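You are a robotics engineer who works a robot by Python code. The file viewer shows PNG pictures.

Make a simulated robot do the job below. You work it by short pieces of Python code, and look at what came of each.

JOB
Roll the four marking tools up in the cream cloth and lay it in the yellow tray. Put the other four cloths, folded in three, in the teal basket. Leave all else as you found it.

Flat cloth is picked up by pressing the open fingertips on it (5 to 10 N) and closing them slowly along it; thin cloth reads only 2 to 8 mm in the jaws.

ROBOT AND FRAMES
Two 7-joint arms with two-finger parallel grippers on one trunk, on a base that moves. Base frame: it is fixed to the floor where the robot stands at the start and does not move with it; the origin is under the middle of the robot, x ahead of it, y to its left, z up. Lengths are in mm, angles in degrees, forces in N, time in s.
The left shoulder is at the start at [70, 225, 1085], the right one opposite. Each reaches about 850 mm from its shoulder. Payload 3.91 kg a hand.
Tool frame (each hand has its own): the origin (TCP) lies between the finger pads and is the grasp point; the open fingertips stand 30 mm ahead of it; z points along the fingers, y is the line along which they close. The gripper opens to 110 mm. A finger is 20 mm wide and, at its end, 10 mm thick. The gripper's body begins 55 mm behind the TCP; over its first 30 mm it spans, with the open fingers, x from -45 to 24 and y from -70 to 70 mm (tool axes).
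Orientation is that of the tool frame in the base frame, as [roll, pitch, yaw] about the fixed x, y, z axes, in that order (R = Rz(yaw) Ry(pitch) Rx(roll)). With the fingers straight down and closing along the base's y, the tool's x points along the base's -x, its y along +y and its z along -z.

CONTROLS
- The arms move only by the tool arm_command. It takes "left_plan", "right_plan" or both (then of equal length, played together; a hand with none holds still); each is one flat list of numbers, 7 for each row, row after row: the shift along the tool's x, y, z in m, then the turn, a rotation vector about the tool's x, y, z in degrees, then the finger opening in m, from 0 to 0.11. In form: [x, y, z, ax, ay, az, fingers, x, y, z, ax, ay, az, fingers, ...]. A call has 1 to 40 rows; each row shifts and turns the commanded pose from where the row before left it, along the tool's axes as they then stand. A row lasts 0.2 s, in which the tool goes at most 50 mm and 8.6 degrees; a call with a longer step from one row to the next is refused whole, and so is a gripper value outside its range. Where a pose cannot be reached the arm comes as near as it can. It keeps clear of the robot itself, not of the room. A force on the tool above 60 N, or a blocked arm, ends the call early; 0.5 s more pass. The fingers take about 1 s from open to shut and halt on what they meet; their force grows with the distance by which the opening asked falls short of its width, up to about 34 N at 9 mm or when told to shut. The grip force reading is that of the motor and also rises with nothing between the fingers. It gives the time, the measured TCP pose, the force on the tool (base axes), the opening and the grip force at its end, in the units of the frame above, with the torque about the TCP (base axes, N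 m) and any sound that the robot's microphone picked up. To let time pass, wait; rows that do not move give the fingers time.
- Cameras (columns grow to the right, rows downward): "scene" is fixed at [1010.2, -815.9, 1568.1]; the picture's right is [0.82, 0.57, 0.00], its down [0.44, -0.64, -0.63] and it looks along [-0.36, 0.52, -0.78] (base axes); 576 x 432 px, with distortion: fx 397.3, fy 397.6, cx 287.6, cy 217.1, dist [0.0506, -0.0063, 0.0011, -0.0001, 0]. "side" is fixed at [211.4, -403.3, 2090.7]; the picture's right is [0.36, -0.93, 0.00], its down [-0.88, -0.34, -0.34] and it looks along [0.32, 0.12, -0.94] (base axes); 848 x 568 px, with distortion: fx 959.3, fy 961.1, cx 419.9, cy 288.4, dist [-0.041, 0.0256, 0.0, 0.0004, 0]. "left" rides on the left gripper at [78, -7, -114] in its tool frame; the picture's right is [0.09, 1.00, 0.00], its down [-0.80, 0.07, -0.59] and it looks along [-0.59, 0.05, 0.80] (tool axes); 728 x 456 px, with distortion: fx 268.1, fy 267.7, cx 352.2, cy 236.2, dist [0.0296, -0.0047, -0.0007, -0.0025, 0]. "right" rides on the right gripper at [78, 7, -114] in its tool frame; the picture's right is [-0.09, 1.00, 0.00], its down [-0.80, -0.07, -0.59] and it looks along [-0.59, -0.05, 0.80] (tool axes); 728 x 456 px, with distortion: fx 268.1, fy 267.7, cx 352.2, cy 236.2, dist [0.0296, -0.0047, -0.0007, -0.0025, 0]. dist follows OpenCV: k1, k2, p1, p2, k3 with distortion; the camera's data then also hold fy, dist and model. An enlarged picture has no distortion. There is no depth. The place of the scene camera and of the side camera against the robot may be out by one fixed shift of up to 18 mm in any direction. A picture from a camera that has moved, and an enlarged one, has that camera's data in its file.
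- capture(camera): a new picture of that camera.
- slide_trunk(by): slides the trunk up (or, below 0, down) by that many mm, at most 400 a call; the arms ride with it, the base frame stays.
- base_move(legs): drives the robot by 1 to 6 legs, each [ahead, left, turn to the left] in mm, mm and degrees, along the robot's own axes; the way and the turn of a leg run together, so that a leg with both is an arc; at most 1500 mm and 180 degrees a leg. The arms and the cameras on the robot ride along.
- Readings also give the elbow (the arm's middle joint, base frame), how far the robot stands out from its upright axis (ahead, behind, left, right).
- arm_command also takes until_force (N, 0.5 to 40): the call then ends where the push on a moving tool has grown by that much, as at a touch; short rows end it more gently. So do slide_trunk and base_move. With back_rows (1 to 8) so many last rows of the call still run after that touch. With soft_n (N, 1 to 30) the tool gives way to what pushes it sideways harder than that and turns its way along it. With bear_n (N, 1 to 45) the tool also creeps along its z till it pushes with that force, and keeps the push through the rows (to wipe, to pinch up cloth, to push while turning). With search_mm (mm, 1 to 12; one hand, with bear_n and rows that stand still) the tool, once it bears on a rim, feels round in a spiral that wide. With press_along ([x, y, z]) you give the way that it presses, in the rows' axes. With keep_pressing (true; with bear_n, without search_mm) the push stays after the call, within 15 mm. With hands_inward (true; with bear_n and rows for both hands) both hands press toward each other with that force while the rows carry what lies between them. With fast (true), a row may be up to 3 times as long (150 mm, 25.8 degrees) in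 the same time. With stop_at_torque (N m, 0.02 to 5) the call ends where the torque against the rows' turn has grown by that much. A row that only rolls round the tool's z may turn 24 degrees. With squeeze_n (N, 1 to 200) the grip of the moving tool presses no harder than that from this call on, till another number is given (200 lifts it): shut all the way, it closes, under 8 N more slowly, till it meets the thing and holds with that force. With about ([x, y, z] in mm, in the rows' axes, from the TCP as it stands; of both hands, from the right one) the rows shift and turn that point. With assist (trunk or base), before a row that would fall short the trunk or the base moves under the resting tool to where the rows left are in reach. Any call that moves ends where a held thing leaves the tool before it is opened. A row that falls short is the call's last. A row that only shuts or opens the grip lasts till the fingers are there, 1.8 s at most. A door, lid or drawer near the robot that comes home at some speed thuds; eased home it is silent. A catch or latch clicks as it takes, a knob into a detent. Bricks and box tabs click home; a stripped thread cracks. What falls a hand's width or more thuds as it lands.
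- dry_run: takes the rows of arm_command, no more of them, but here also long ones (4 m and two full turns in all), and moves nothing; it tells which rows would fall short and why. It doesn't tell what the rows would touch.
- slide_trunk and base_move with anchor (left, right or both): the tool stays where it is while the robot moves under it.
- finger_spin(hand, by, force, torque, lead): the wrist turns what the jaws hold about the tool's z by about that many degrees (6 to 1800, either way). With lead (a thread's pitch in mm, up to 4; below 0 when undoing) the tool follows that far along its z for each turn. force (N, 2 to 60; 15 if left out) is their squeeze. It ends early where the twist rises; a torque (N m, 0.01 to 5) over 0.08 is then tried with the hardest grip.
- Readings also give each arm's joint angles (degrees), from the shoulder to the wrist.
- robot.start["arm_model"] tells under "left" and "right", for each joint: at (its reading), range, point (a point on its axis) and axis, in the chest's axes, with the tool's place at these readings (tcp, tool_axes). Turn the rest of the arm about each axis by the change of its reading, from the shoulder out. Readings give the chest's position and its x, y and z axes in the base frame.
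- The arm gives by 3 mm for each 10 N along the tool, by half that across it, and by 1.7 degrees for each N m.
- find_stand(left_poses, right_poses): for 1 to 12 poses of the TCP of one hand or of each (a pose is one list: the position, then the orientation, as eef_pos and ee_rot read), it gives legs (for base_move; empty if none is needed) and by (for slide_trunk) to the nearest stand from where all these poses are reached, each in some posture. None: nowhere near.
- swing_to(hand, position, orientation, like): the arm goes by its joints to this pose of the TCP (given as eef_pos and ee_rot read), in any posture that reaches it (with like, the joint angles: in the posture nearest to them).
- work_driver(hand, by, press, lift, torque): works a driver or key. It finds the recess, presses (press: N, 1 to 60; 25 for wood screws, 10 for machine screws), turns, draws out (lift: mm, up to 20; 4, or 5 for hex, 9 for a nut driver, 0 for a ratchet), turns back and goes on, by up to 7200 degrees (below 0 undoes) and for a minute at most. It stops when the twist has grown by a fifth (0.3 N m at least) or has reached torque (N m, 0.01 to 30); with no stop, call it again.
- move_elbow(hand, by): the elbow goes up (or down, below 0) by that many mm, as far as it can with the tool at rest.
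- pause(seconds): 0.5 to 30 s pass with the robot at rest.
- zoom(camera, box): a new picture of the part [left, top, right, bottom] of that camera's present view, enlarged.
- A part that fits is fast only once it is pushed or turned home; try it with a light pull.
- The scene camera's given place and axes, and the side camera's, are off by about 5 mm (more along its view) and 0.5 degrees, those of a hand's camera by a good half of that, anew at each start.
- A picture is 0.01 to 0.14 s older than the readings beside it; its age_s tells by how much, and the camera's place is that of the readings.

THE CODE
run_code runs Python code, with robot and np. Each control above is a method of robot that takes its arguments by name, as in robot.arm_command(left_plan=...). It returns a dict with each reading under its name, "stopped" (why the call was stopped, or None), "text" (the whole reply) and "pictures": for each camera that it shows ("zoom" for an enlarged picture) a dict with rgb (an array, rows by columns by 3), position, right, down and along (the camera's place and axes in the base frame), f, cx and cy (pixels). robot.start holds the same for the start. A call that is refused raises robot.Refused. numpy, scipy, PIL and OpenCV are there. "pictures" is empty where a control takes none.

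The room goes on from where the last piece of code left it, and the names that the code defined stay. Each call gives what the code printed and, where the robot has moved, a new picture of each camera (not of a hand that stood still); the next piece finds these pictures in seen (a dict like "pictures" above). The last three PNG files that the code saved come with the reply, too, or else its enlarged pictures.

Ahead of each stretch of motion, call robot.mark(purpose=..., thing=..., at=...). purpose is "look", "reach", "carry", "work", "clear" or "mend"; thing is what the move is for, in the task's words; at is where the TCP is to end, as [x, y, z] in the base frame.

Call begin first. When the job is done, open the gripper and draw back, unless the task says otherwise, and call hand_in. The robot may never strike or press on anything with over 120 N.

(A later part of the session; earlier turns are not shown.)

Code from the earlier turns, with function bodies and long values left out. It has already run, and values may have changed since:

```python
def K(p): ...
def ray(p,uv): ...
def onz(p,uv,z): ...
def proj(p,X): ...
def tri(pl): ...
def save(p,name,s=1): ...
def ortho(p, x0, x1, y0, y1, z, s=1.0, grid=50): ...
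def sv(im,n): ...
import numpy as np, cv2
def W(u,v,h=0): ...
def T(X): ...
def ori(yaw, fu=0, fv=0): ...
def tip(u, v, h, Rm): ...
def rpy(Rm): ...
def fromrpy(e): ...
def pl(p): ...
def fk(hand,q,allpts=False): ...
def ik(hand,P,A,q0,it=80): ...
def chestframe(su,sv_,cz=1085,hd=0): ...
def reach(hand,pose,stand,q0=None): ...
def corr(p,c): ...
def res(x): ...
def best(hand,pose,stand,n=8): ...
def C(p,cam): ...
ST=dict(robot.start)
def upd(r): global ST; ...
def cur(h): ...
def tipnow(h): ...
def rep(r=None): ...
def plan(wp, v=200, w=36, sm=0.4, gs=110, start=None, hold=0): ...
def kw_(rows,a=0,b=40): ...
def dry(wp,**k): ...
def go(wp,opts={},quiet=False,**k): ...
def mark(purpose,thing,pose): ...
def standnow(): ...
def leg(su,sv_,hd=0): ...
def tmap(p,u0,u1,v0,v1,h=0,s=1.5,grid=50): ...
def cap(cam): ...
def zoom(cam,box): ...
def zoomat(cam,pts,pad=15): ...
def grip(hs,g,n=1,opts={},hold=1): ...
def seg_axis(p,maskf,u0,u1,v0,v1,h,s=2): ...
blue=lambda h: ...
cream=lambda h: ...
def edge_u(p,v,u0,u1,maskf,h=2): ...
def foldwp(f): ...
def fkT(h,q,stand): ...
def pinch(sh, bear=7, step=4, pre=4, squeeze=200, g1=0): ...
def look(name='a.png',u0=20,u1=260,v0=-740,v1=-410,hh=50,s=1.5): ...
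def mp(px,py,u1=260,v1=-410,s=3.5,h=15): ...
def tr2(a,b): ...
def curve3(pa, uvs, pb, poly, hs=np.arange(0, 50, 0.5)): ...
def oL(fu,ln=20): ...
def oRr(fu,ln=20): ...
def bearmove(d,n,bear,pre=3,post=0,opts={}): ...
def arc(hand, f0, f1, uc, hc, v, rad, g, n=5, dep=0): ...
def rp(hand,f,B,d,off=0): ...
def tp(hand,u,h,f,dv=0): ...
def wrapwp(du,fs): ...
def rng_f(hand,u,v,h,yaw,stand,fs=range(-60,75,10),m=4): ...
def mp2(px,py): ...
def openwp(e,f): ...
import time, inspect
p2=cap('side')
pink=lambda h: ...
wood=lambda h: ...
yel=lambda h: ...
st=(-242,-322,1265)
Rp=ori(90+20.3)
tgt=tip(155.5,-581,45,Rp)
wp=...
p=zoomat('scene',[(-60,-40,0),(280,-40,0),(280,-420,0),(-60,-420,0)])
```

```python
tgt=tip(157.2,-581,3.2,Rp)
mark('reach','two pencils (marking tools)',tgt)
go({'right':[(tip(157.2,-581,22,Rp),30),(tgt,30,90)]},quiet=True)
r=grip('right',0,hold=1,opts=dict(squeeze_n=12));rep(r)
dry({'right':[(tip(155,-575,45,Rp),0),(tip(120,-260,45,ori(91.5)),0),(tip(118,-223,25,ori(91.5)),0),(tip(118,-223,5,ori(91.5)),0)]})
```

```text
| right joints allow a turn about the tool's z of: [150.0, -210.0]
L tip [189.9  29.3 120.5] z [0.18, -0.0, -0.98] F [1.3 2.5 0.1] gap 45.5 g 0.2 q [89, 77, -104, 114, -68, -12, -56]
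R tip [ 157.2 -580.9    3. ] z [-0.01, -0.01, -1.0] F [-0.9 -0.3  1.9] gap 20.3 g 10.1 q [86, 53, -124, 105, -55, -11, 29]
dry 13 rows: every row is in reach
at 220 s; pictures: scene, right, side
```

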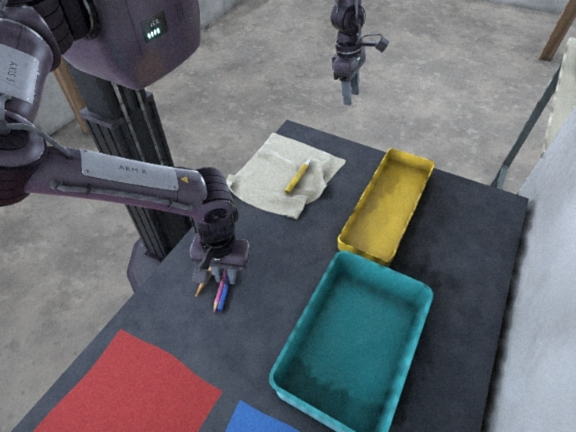

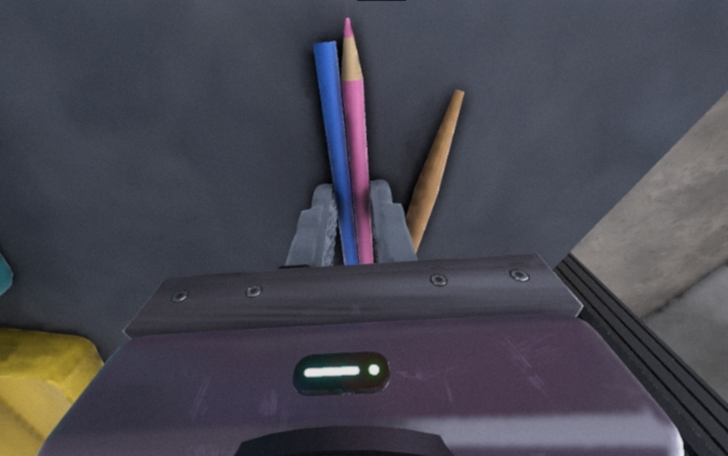

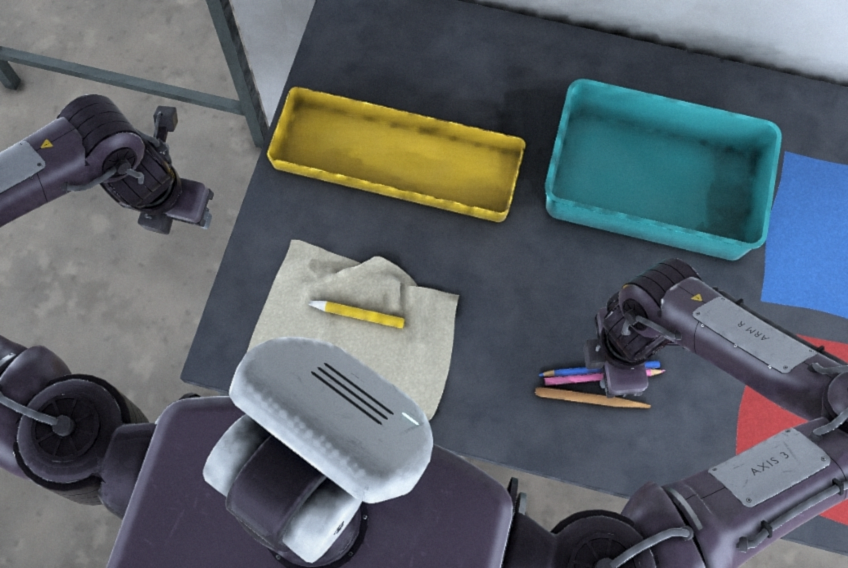

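```python
Rq=ori(91.5)
tgt=tip(118,-223,5.2,Rq)
mark('carry','two pencils onto the cream cloth',tgt)
r=go({'right':[(tip(157,-578,36,Rp),0,120),(tip(120,-245,36,Rq),0),(tip(118,-223,24,Rq),0),(tgt,0,70)]})
p=cap('right'); save(p,'a.png',1.5)
```

```text
| right joints allow a turn about the tool's z of: [90.0, -150.0]
L tip [189.9  29.8 120.3] z [0.18, -0.0, -0.98] F [0.6 3.5 0.9] gap 45.5 g 0.0 q [89, 77, -104, 114, -68, -12, -55]
R tip [ 118.4 -223.2    7.7] z [0.0, 0.0, -1.0] F [-0.2  0.7 -0.6] gap 20.3 g 9.7 q [75, -6, -109, 80, -70, -12, 85]
at 225 s; pictures: scene, right, side, a.png
```

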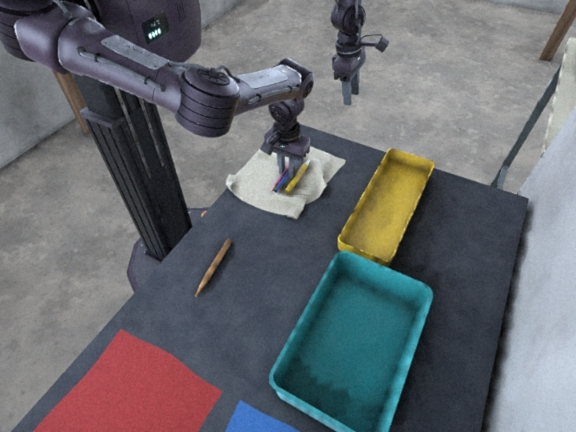

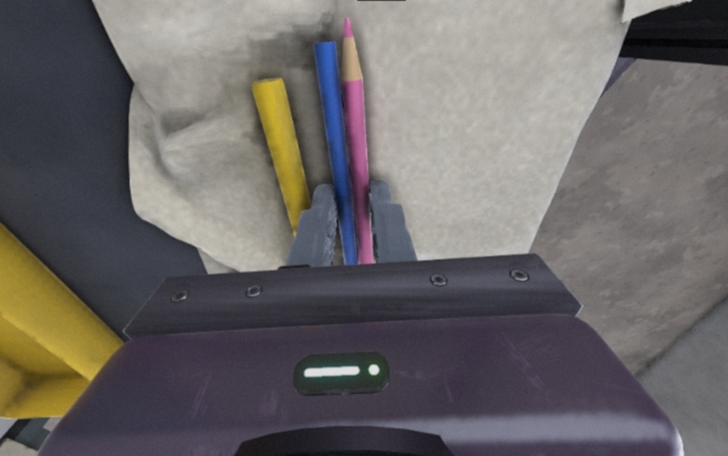

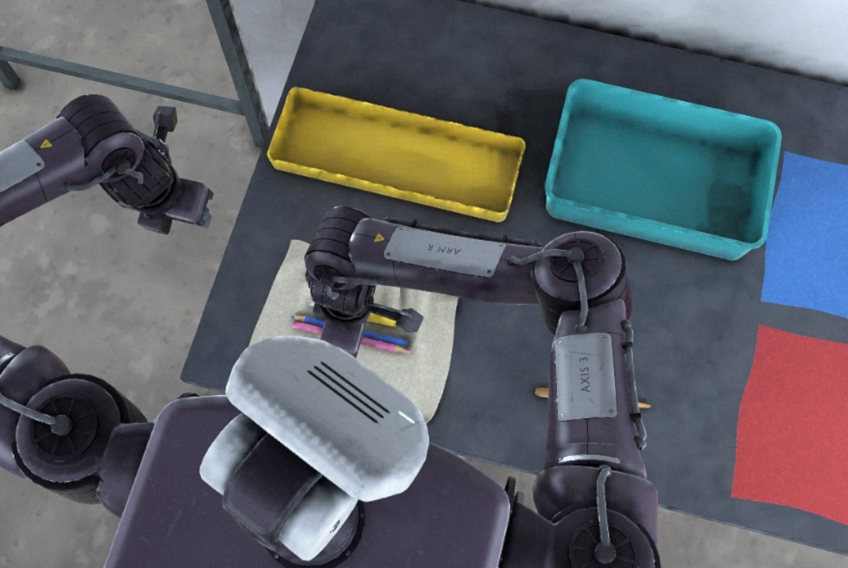

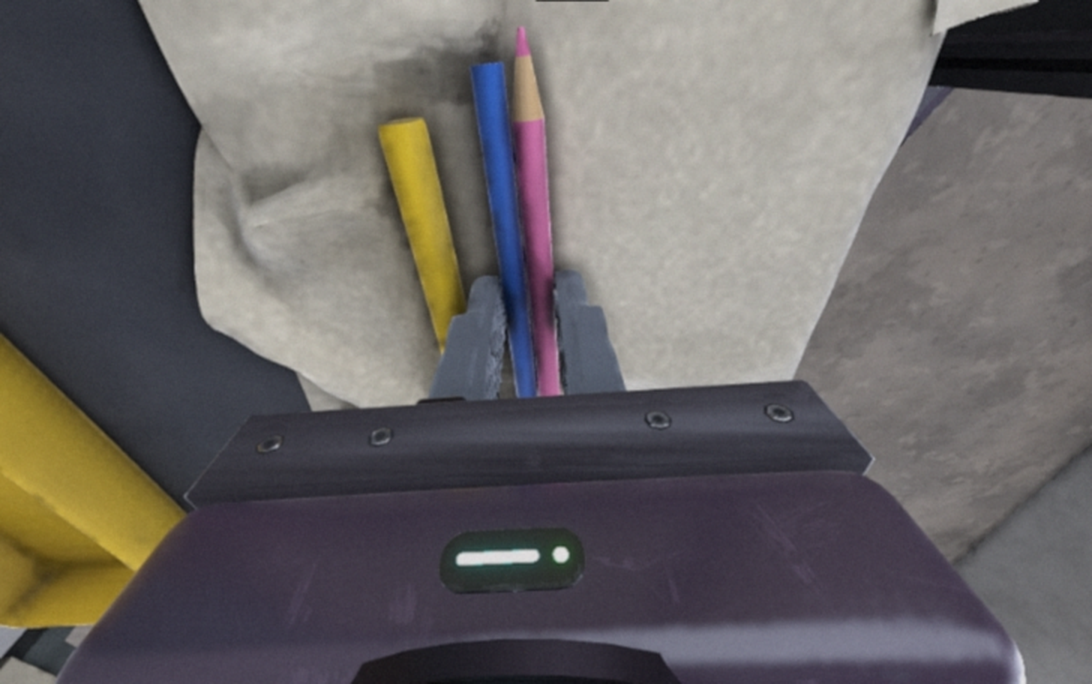

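```python
go({'right':[(tip(119,-223,5.0,Rq),0,40)]},quiet=True)
print(tipnow('right'))
Rw=ori(97.2)
tgt=tip(116,-562,40,Rw)
mark('reach','wooden marking tool',tgt)
r=grip('right',27,hold=1)
r=go({'right':[(tip(119,-226,42,Rq),27,120),(tgt,30)]})
p=cap('right'); sv(tmap(p,60,180,-680,-470,7,4,20),'a.png')
print(seg_axis(p,wood,60,180,-680,-470,7))
p=zoomat('scene',[(-60,-40,0),(280,-40,0),(280,-420,0),(-60,-420,0)])
sv(tmap(p,-70,300,-420,-20,7,2),'b.png')
print(seg_axis(p,pink,60,180,-340,-100,7),seg_axis(p,blue,60,180,-340,-100,7),seg_axis(p,yel,60,180,-340,-100,10))
```

```text
[ 118.6 -222.4    5. ]
  | right joints allow a turn about the tool's z of: [120.0, -220.0]
L tip [190.   29.2 120.6] z [0.18, -0.0, -0.98] F [2.5 2.4 0.1] gap 45.5 g 0.0 q [89, 77, -104, 114, -68, -12, -56]
R tip [ 114.8 -561.3   38.8] z [0.0, 0.0, -1.0] F [-0.3  0.4 -0.7] gap 30.2 g 0.2 q [86, 59, -118, 118, -62, -16, 48]
(array([ 107.6, -490.1]), array([ 127.4, -649.8]), np.float64(7.070978657169414))
(array([ 111.6, -133.7]), array([ 114.7, -282.8]), np.float64(1.1917799568180603)) (array([ 123.1, -147.7]), array([ 126.6, -300.8]), np.float64(1.2838857026973594)) (array([ 150.5, -168.6]), array([ 154.3, -291.2]), np.float64(1.770439984798255))
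at 232 s; pictures: scene, right, side, a.png, b.png
```

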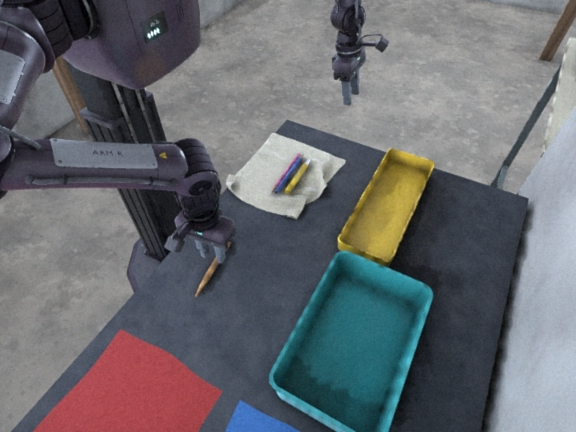

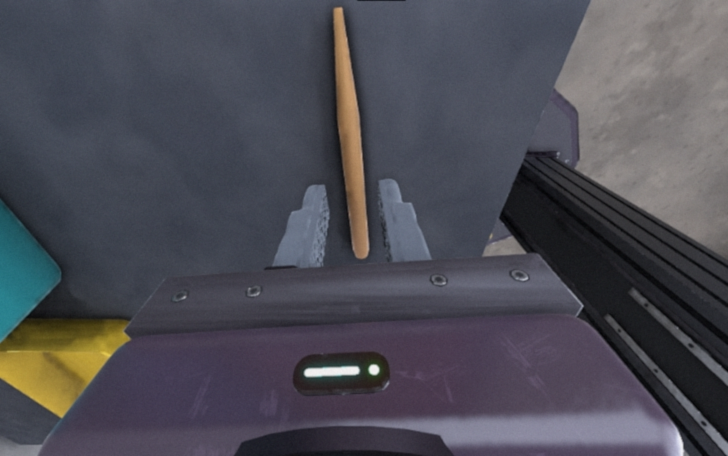

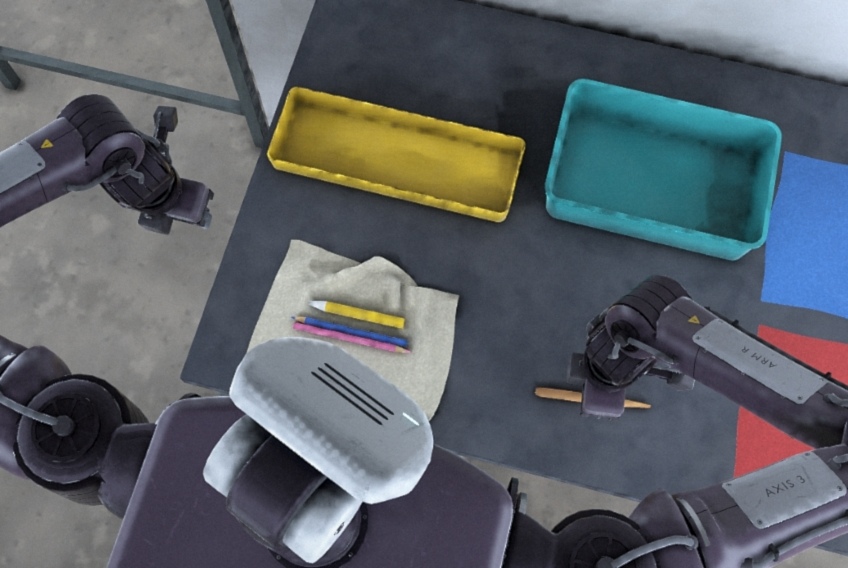

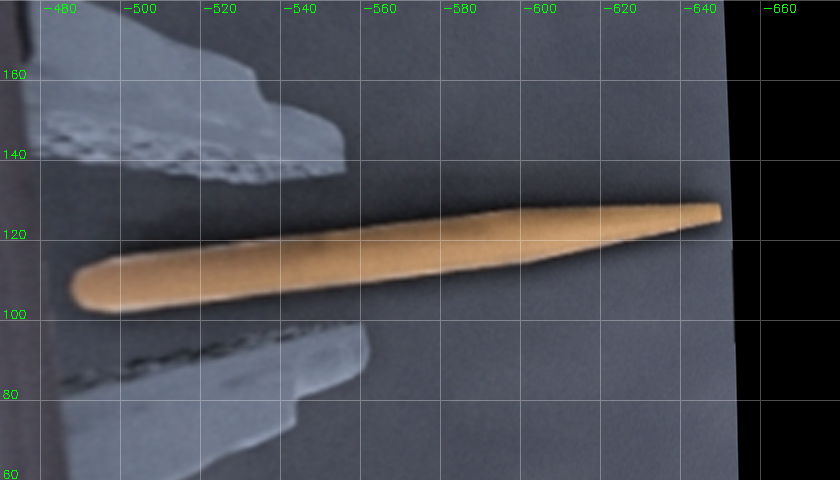

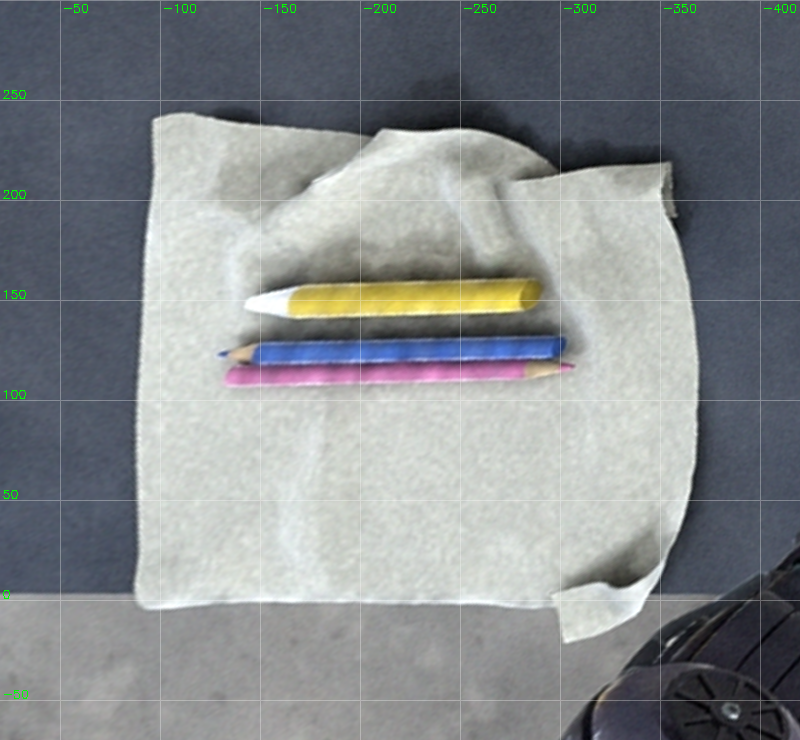

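```python
tgt=tip(116.5,-562,3.2,Rw)
mark('reach','wooden marking tool',tgt)
go({'right':[(tgt,30,110)]},quiet=True)
r=grip('right',0,hold=1,opts=dict(squeeze_n=14));print(ST['right_finger_gap'],ST['right_gripper_force'],tipnow('right'))
if 10<ST['right_finger_gap']<16:
    tgt=tip(101,-212,5.3,Rq)
    mark('carry','wooden tool onto the cream cloth',tgt)
    wp={'right':[(tip(116,-558,36,Rw),0,120),(tip(86,-235,36,Rq),0),(tip(84,-212,22,Rq),0),(tip(85,-212,5.5,Rq),0,70),(tgt,0,30)]}
    d=dry(wp)
    if 'every row' in d['text']: r=go(wp)
p=cap('right'); save(p,'a.png',1.5)
```

```text
13.0 13.3 [ 116.6 -561.9    3. ]
dry 17 rows: every row is in reach
  | right joints allow a turn about the tool's z of: [90.0, -130.0]
L tip [190.   29.9 120.3] z [0.18, -0.0, -0.98] F [1.1 1.7 0. ] gap 45.5 g 0.0 q [89, 77, -104, 114, -68, -12, -55]
R tip [ 100.1 -211.6    6. ] z [0.0, 0.0, -1.0] F [-0.2 -0.4 -1. ] gap 13.0 g 12.9 q [75, -8, -111, 80, -69, -12, 88]
at 239 s; pictures: scene, right, side, a.png
```

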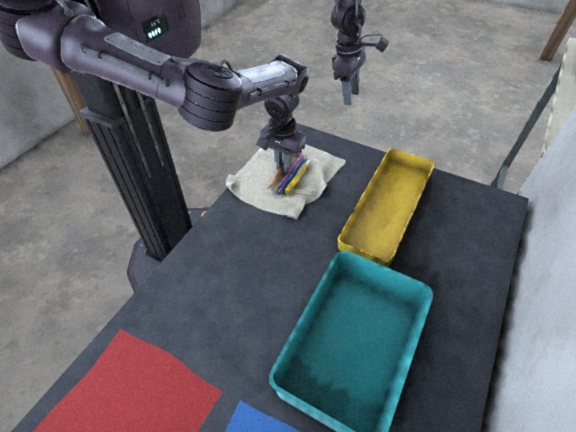

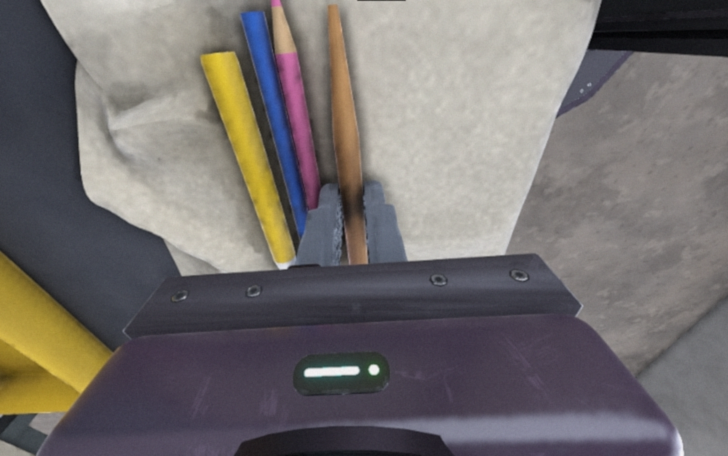

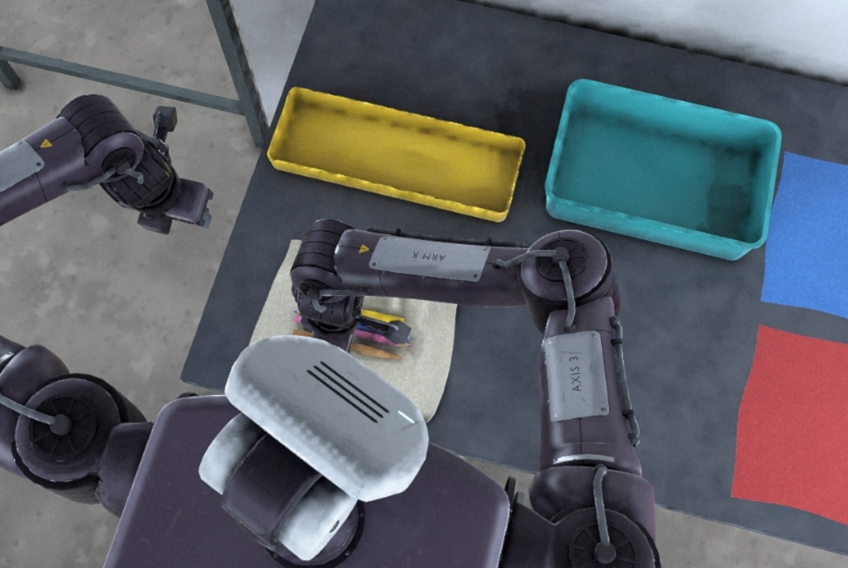

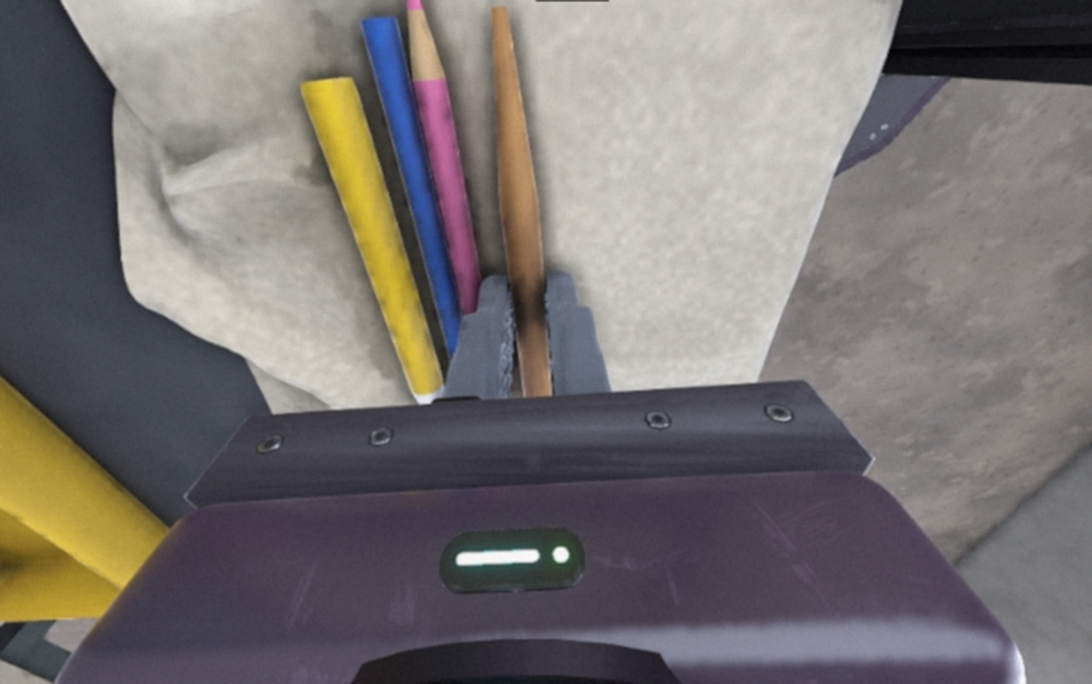

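```python
RL=ori(-180,5);RR=ori(180,5)
tl=tip(238,-130,45,RL);tr=tip(216,-320,45,RR)
wp={'right':[(tip(100,-212,45,Rq),19,120),(tip(170,-290,60,ori(140)),40),(tr,46)],
    'left':[(cur('left'),46),(tip(215,-10,95,ori(-180,8)),46),(tl,46)]}
d=dry(wp)
mark('reach','far edge of the cream cloth',tr)
if 'every row' in d['text']:
    grip('right',19,hold=1)
    go(wp)
pL=cap('left');pR=cap('right')
sv(np.hstack([tmap(pL,120,290,-230,-60,3,3.2,20),tmap(pR,120,290,-400,-230,3,3.2,20)]),'a.png')
look('b.png',60,280,-400,-60,60,1.5);
```

```text
dry 16 rows: every row is in reach
  | left joints allow a turn about the tool's z of: [150.0, -220.0]
  | right joints allow a turn about the tool's z of: [190.0, -180.0]
L tip [ 237.6 -129.6   44.1] z [0.09, 0.0, -1.0] F [ 1.   3.6 -0.7] gap 45.5 g 0.1 q [81, 42, -106, 96, -66, -13, -37]
R tip [ 216.1 -320.1   45.5] z [0.09, 0.0, -1.0] F [-0.1  0.4  0.7] gap 46.1 g 0.1 q [94, 5, -124, 89, -55, 0, -6]
at 244 s; pictures: scene, right, left, side, a.png, b.png
```

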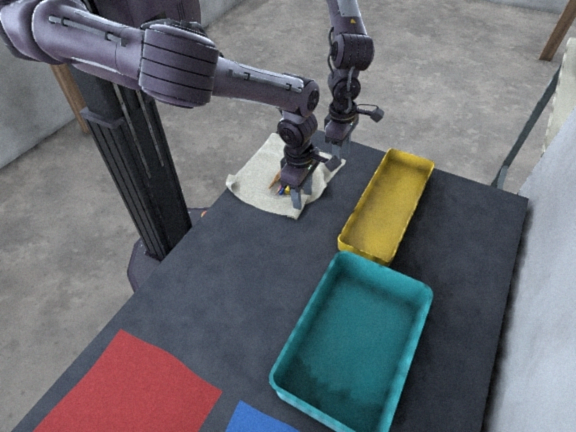

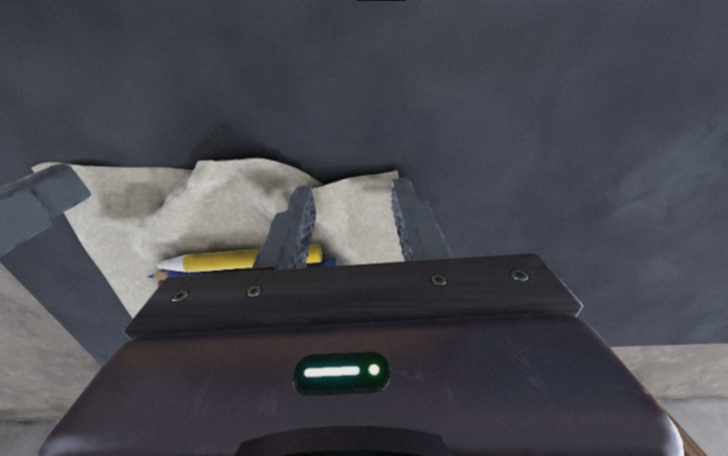

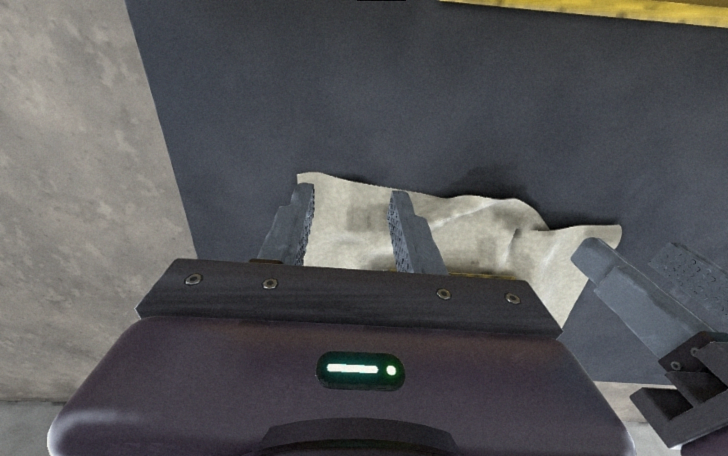

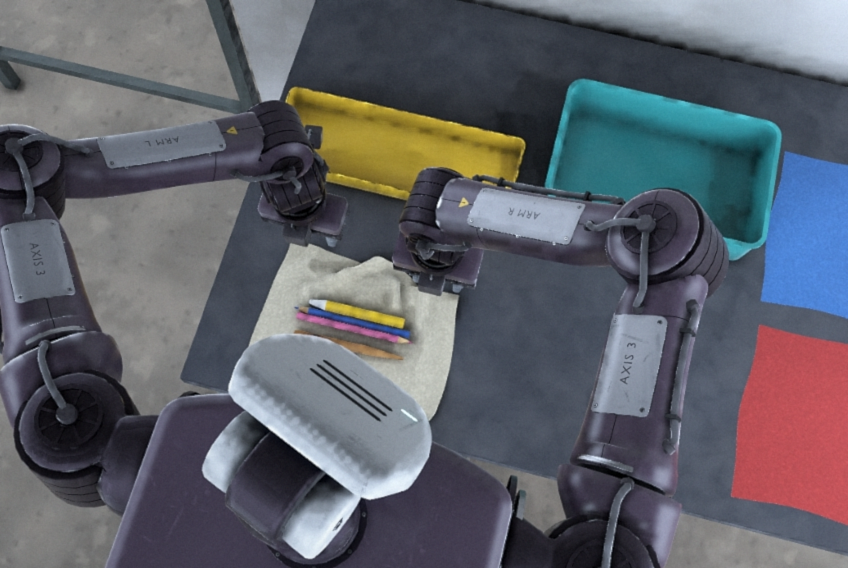

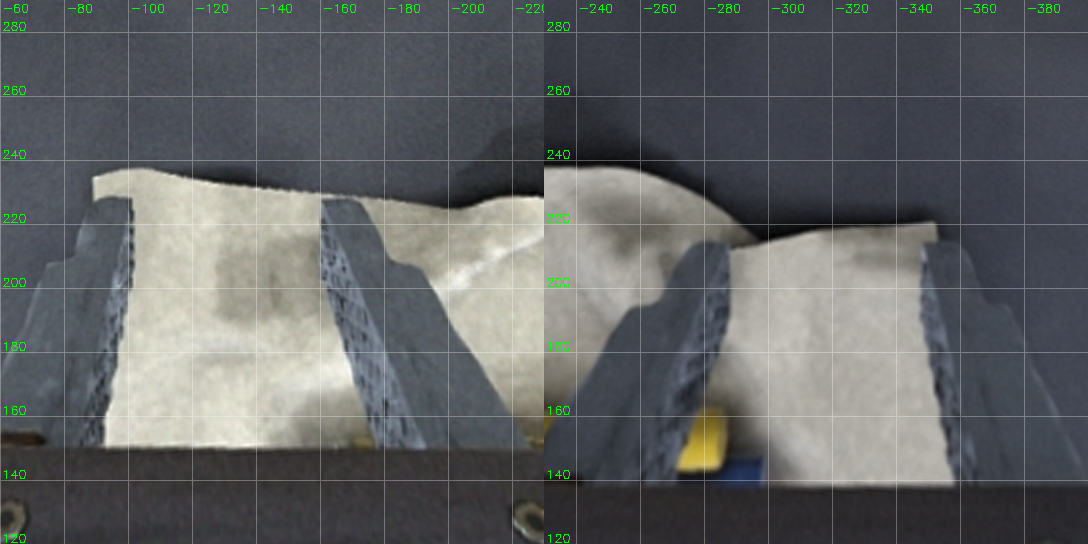

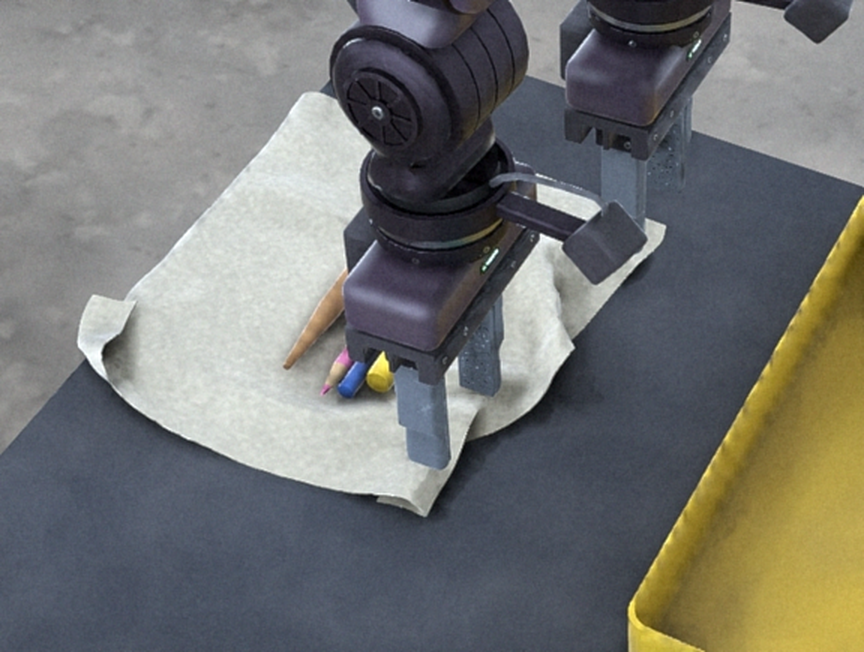

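```python
tl=tip(230.5,-130,6,RL);tr=tip(215,-325,7,RR)
mark('reach','far edge of the cream cloth',tr)
go({'left':[(tl,46,110)],'right':[(tr,44,110)]},quiet=True)
mark('work','pinch far edge of the cream cloth',tr)
r=pinch({'left':(0,-9),'right':(0,11)},bear=6,step=6.6,pre=3)
pL=cap('left');pR=cap('right')
look('b.png',60,280,-400,-60,60,1.5);
```

```text
| left joints allow a turn about the tool's z of: [150.0, -230.0]
  | right joints allow a turn about the tool's z of: [210.0, -180.0]
L tip [ 231.6 -139.3    4.1] z [0.09, 0.0, -1.0] F [1.4 6.1 6.7] gap 2.0 g 26.6 q [76, 39, -107, 92, -61, -16, -39]
R tip [ 215.6 -314.     5.1] z [0.08, 0.0, -1.0] F [ 0.4 -0.4  4.4] gap 2.0 g 26.0 q [87, 3, -124, 82, -55, -3, -9]
at 247 s; pictures: scene, right, left, side, b.png
```

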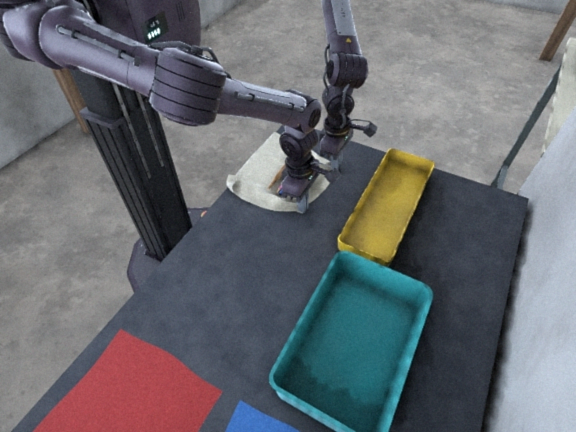

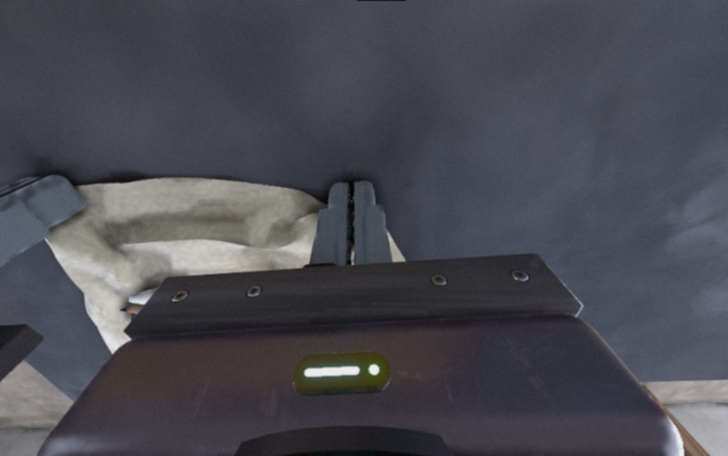

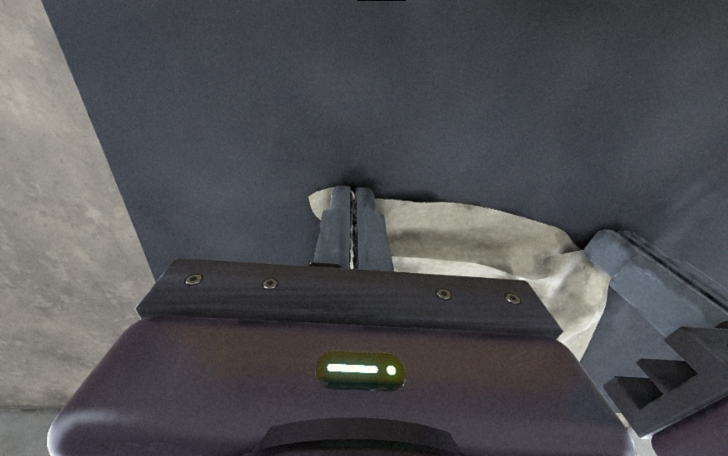

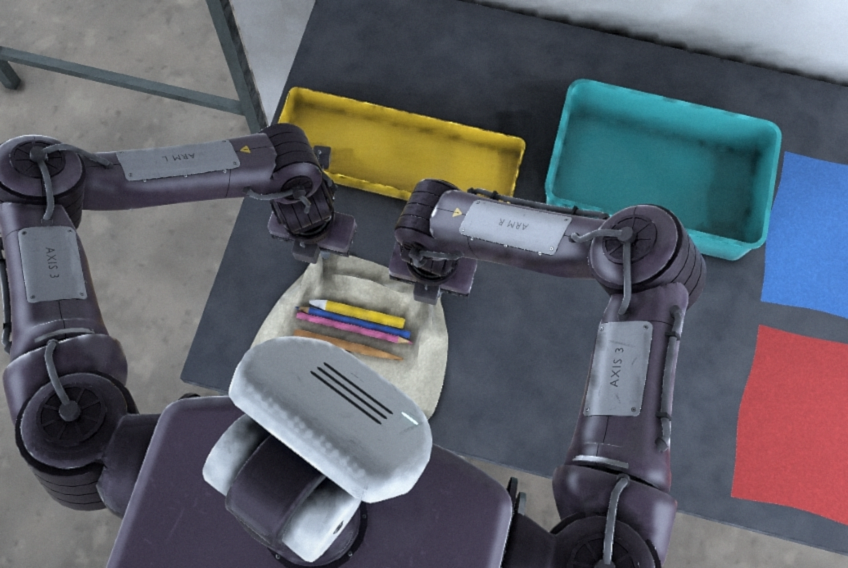

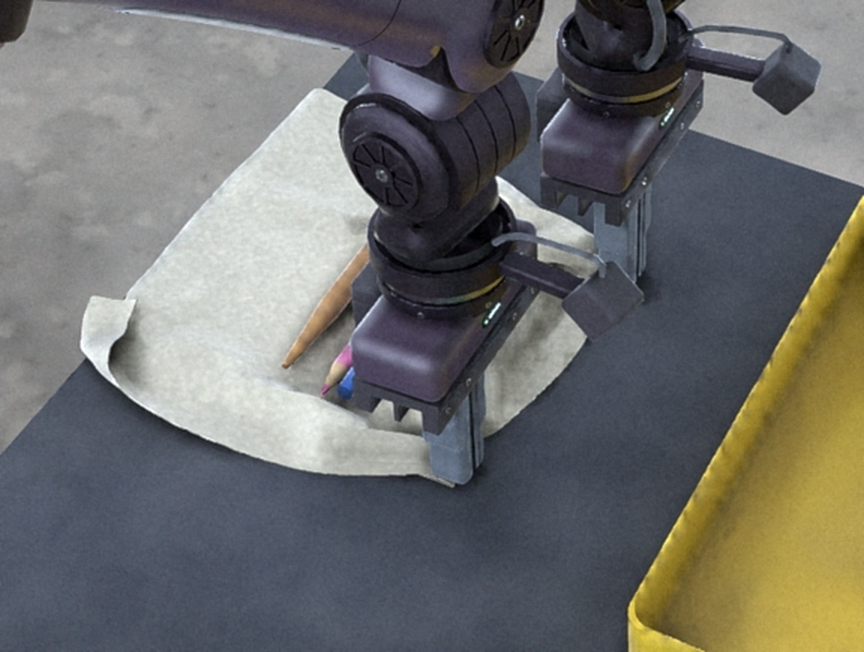

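```python
RL=ori(-180,8);RR=ori(180,8)
tl=tip(310,-134,12,RL);tr=tip(306,-320,12,RR)
mark('work','spread the cream cloth',tr)
wp={'left':[(tip(236,-137,12,RL),0,40),(tl,0,60)],'right':[(tip(226,-317,12,RR),0,40),(tr,0,60)]}
r=go(wp)
z=look('b.png',-20,330,-400,-60,60,1.5);sv(tmap(z,-30,340,-420,-20,4,2),'a.png')
```

```text
| left joints allow a turn about the tool's z of: [150.0, -360.0]
  | right joints allow a turn about the tool's z of: [320.0, -170.0]
L tip [ 309.9 -134.1    8.6] z [0.13, 0.0, -0.99] F [1.9 3.1 0.3] gap 2.0 g 26.2 q [77, 32, -106, 76, -60, -11, -46]
R tip [ 306.1 -319.1    9.8] z [0.14, 0.0, -0.99] F [-1.1 -0.2 -0.8] gap 2.0 g 25.4 q [86, -1, -126, 64, -53, 4, -20]
at 250 s; pictures: scene, right, left, side, b.png, a.png
```

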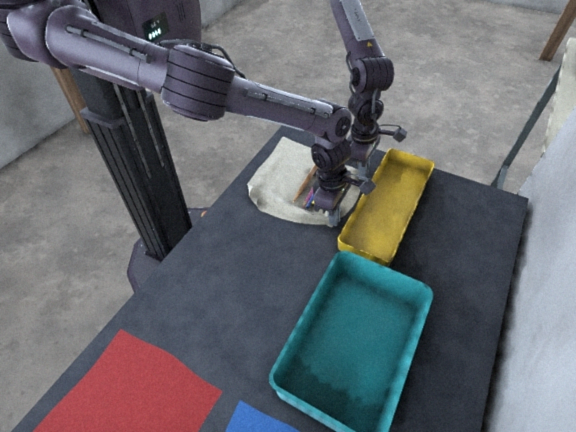

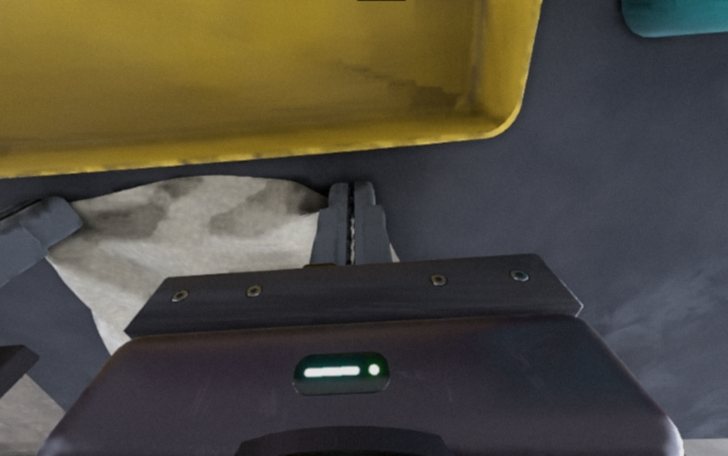

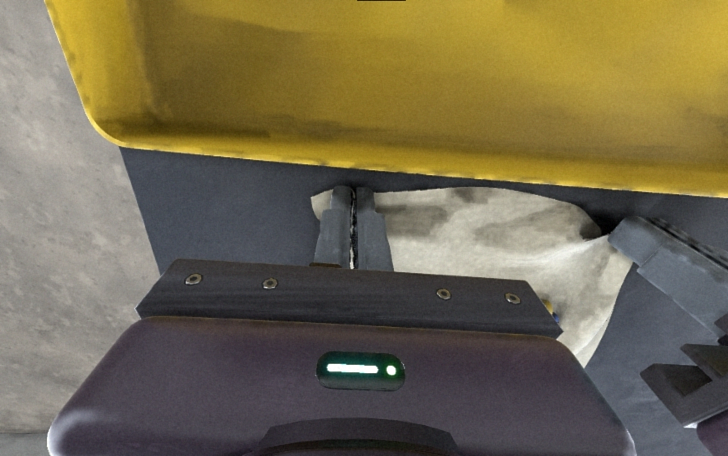

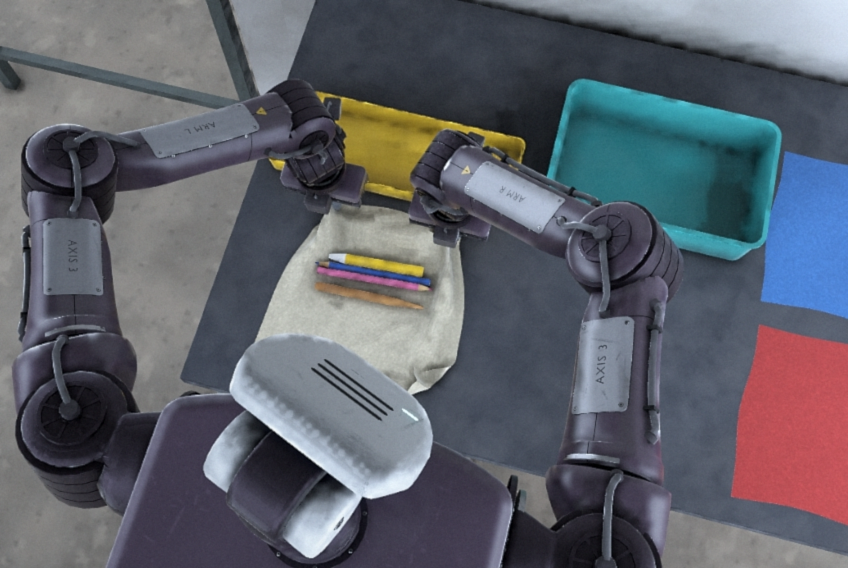

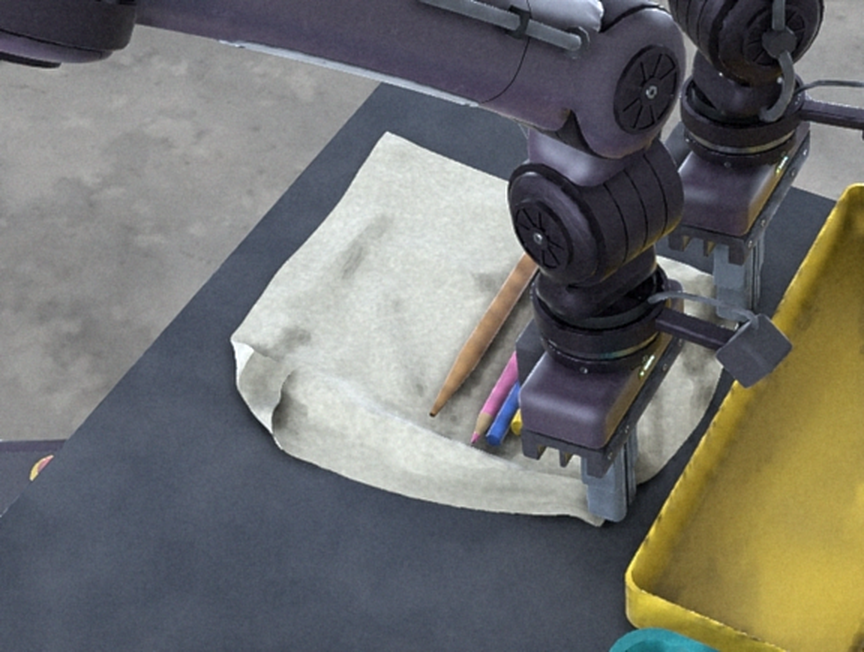

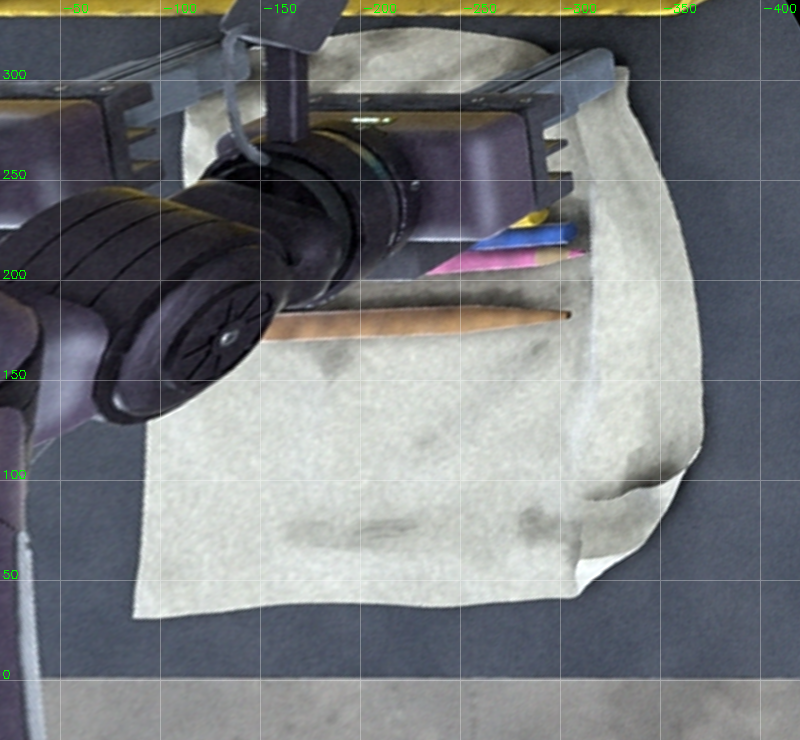

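```python
pth=[(294,42,12),(264,66,20),(228,69,29),(195,54,38),(173,32,44),(163,13,45)]
wp={'left':[(tip(u,-133,h,ori(-180,f)),0) for u,h,f in pth],'right':[(tip(u+2,-321,h,ori(180,f)),0) for u,h,f in pth]}
d=dry(wp,v=90)
mark('work','fold cream cloth over the tools',wp['right'][-1][0])
if 'every row' in d['text']: r=go(wp,v=90)
z=look('b.png',-20,330,-400,-60,60,1.5);sv(tmap(z,-30,340,-420,-20,10,2),'a.png')
```

```text
dry 15 rows: every row is in reach
  | left joints allow a turn about the tool's z of: [80.0, -360.0]
  | right joints allow a turn about the tool's z of: [360.0, -50.0]
L tip [ 162.  -132.6   14.1] z [0.71, -0.0, -0.7] F [1.3 3.1 5.7] gap 2.0 g 27.0 q [69, 49, -144, 119, 43, -61, -95]
R tip [ 165.6 -321.3   15.3] z [0.72, -0.0, -0.7] F [ 1.2 -1.9 10. ] gap 2.0 g 25.5 q [77, -7, -132, 100, -75, -62, 31]
at 253 s; pictures: scene, right, left, side, b.png, a.png
```

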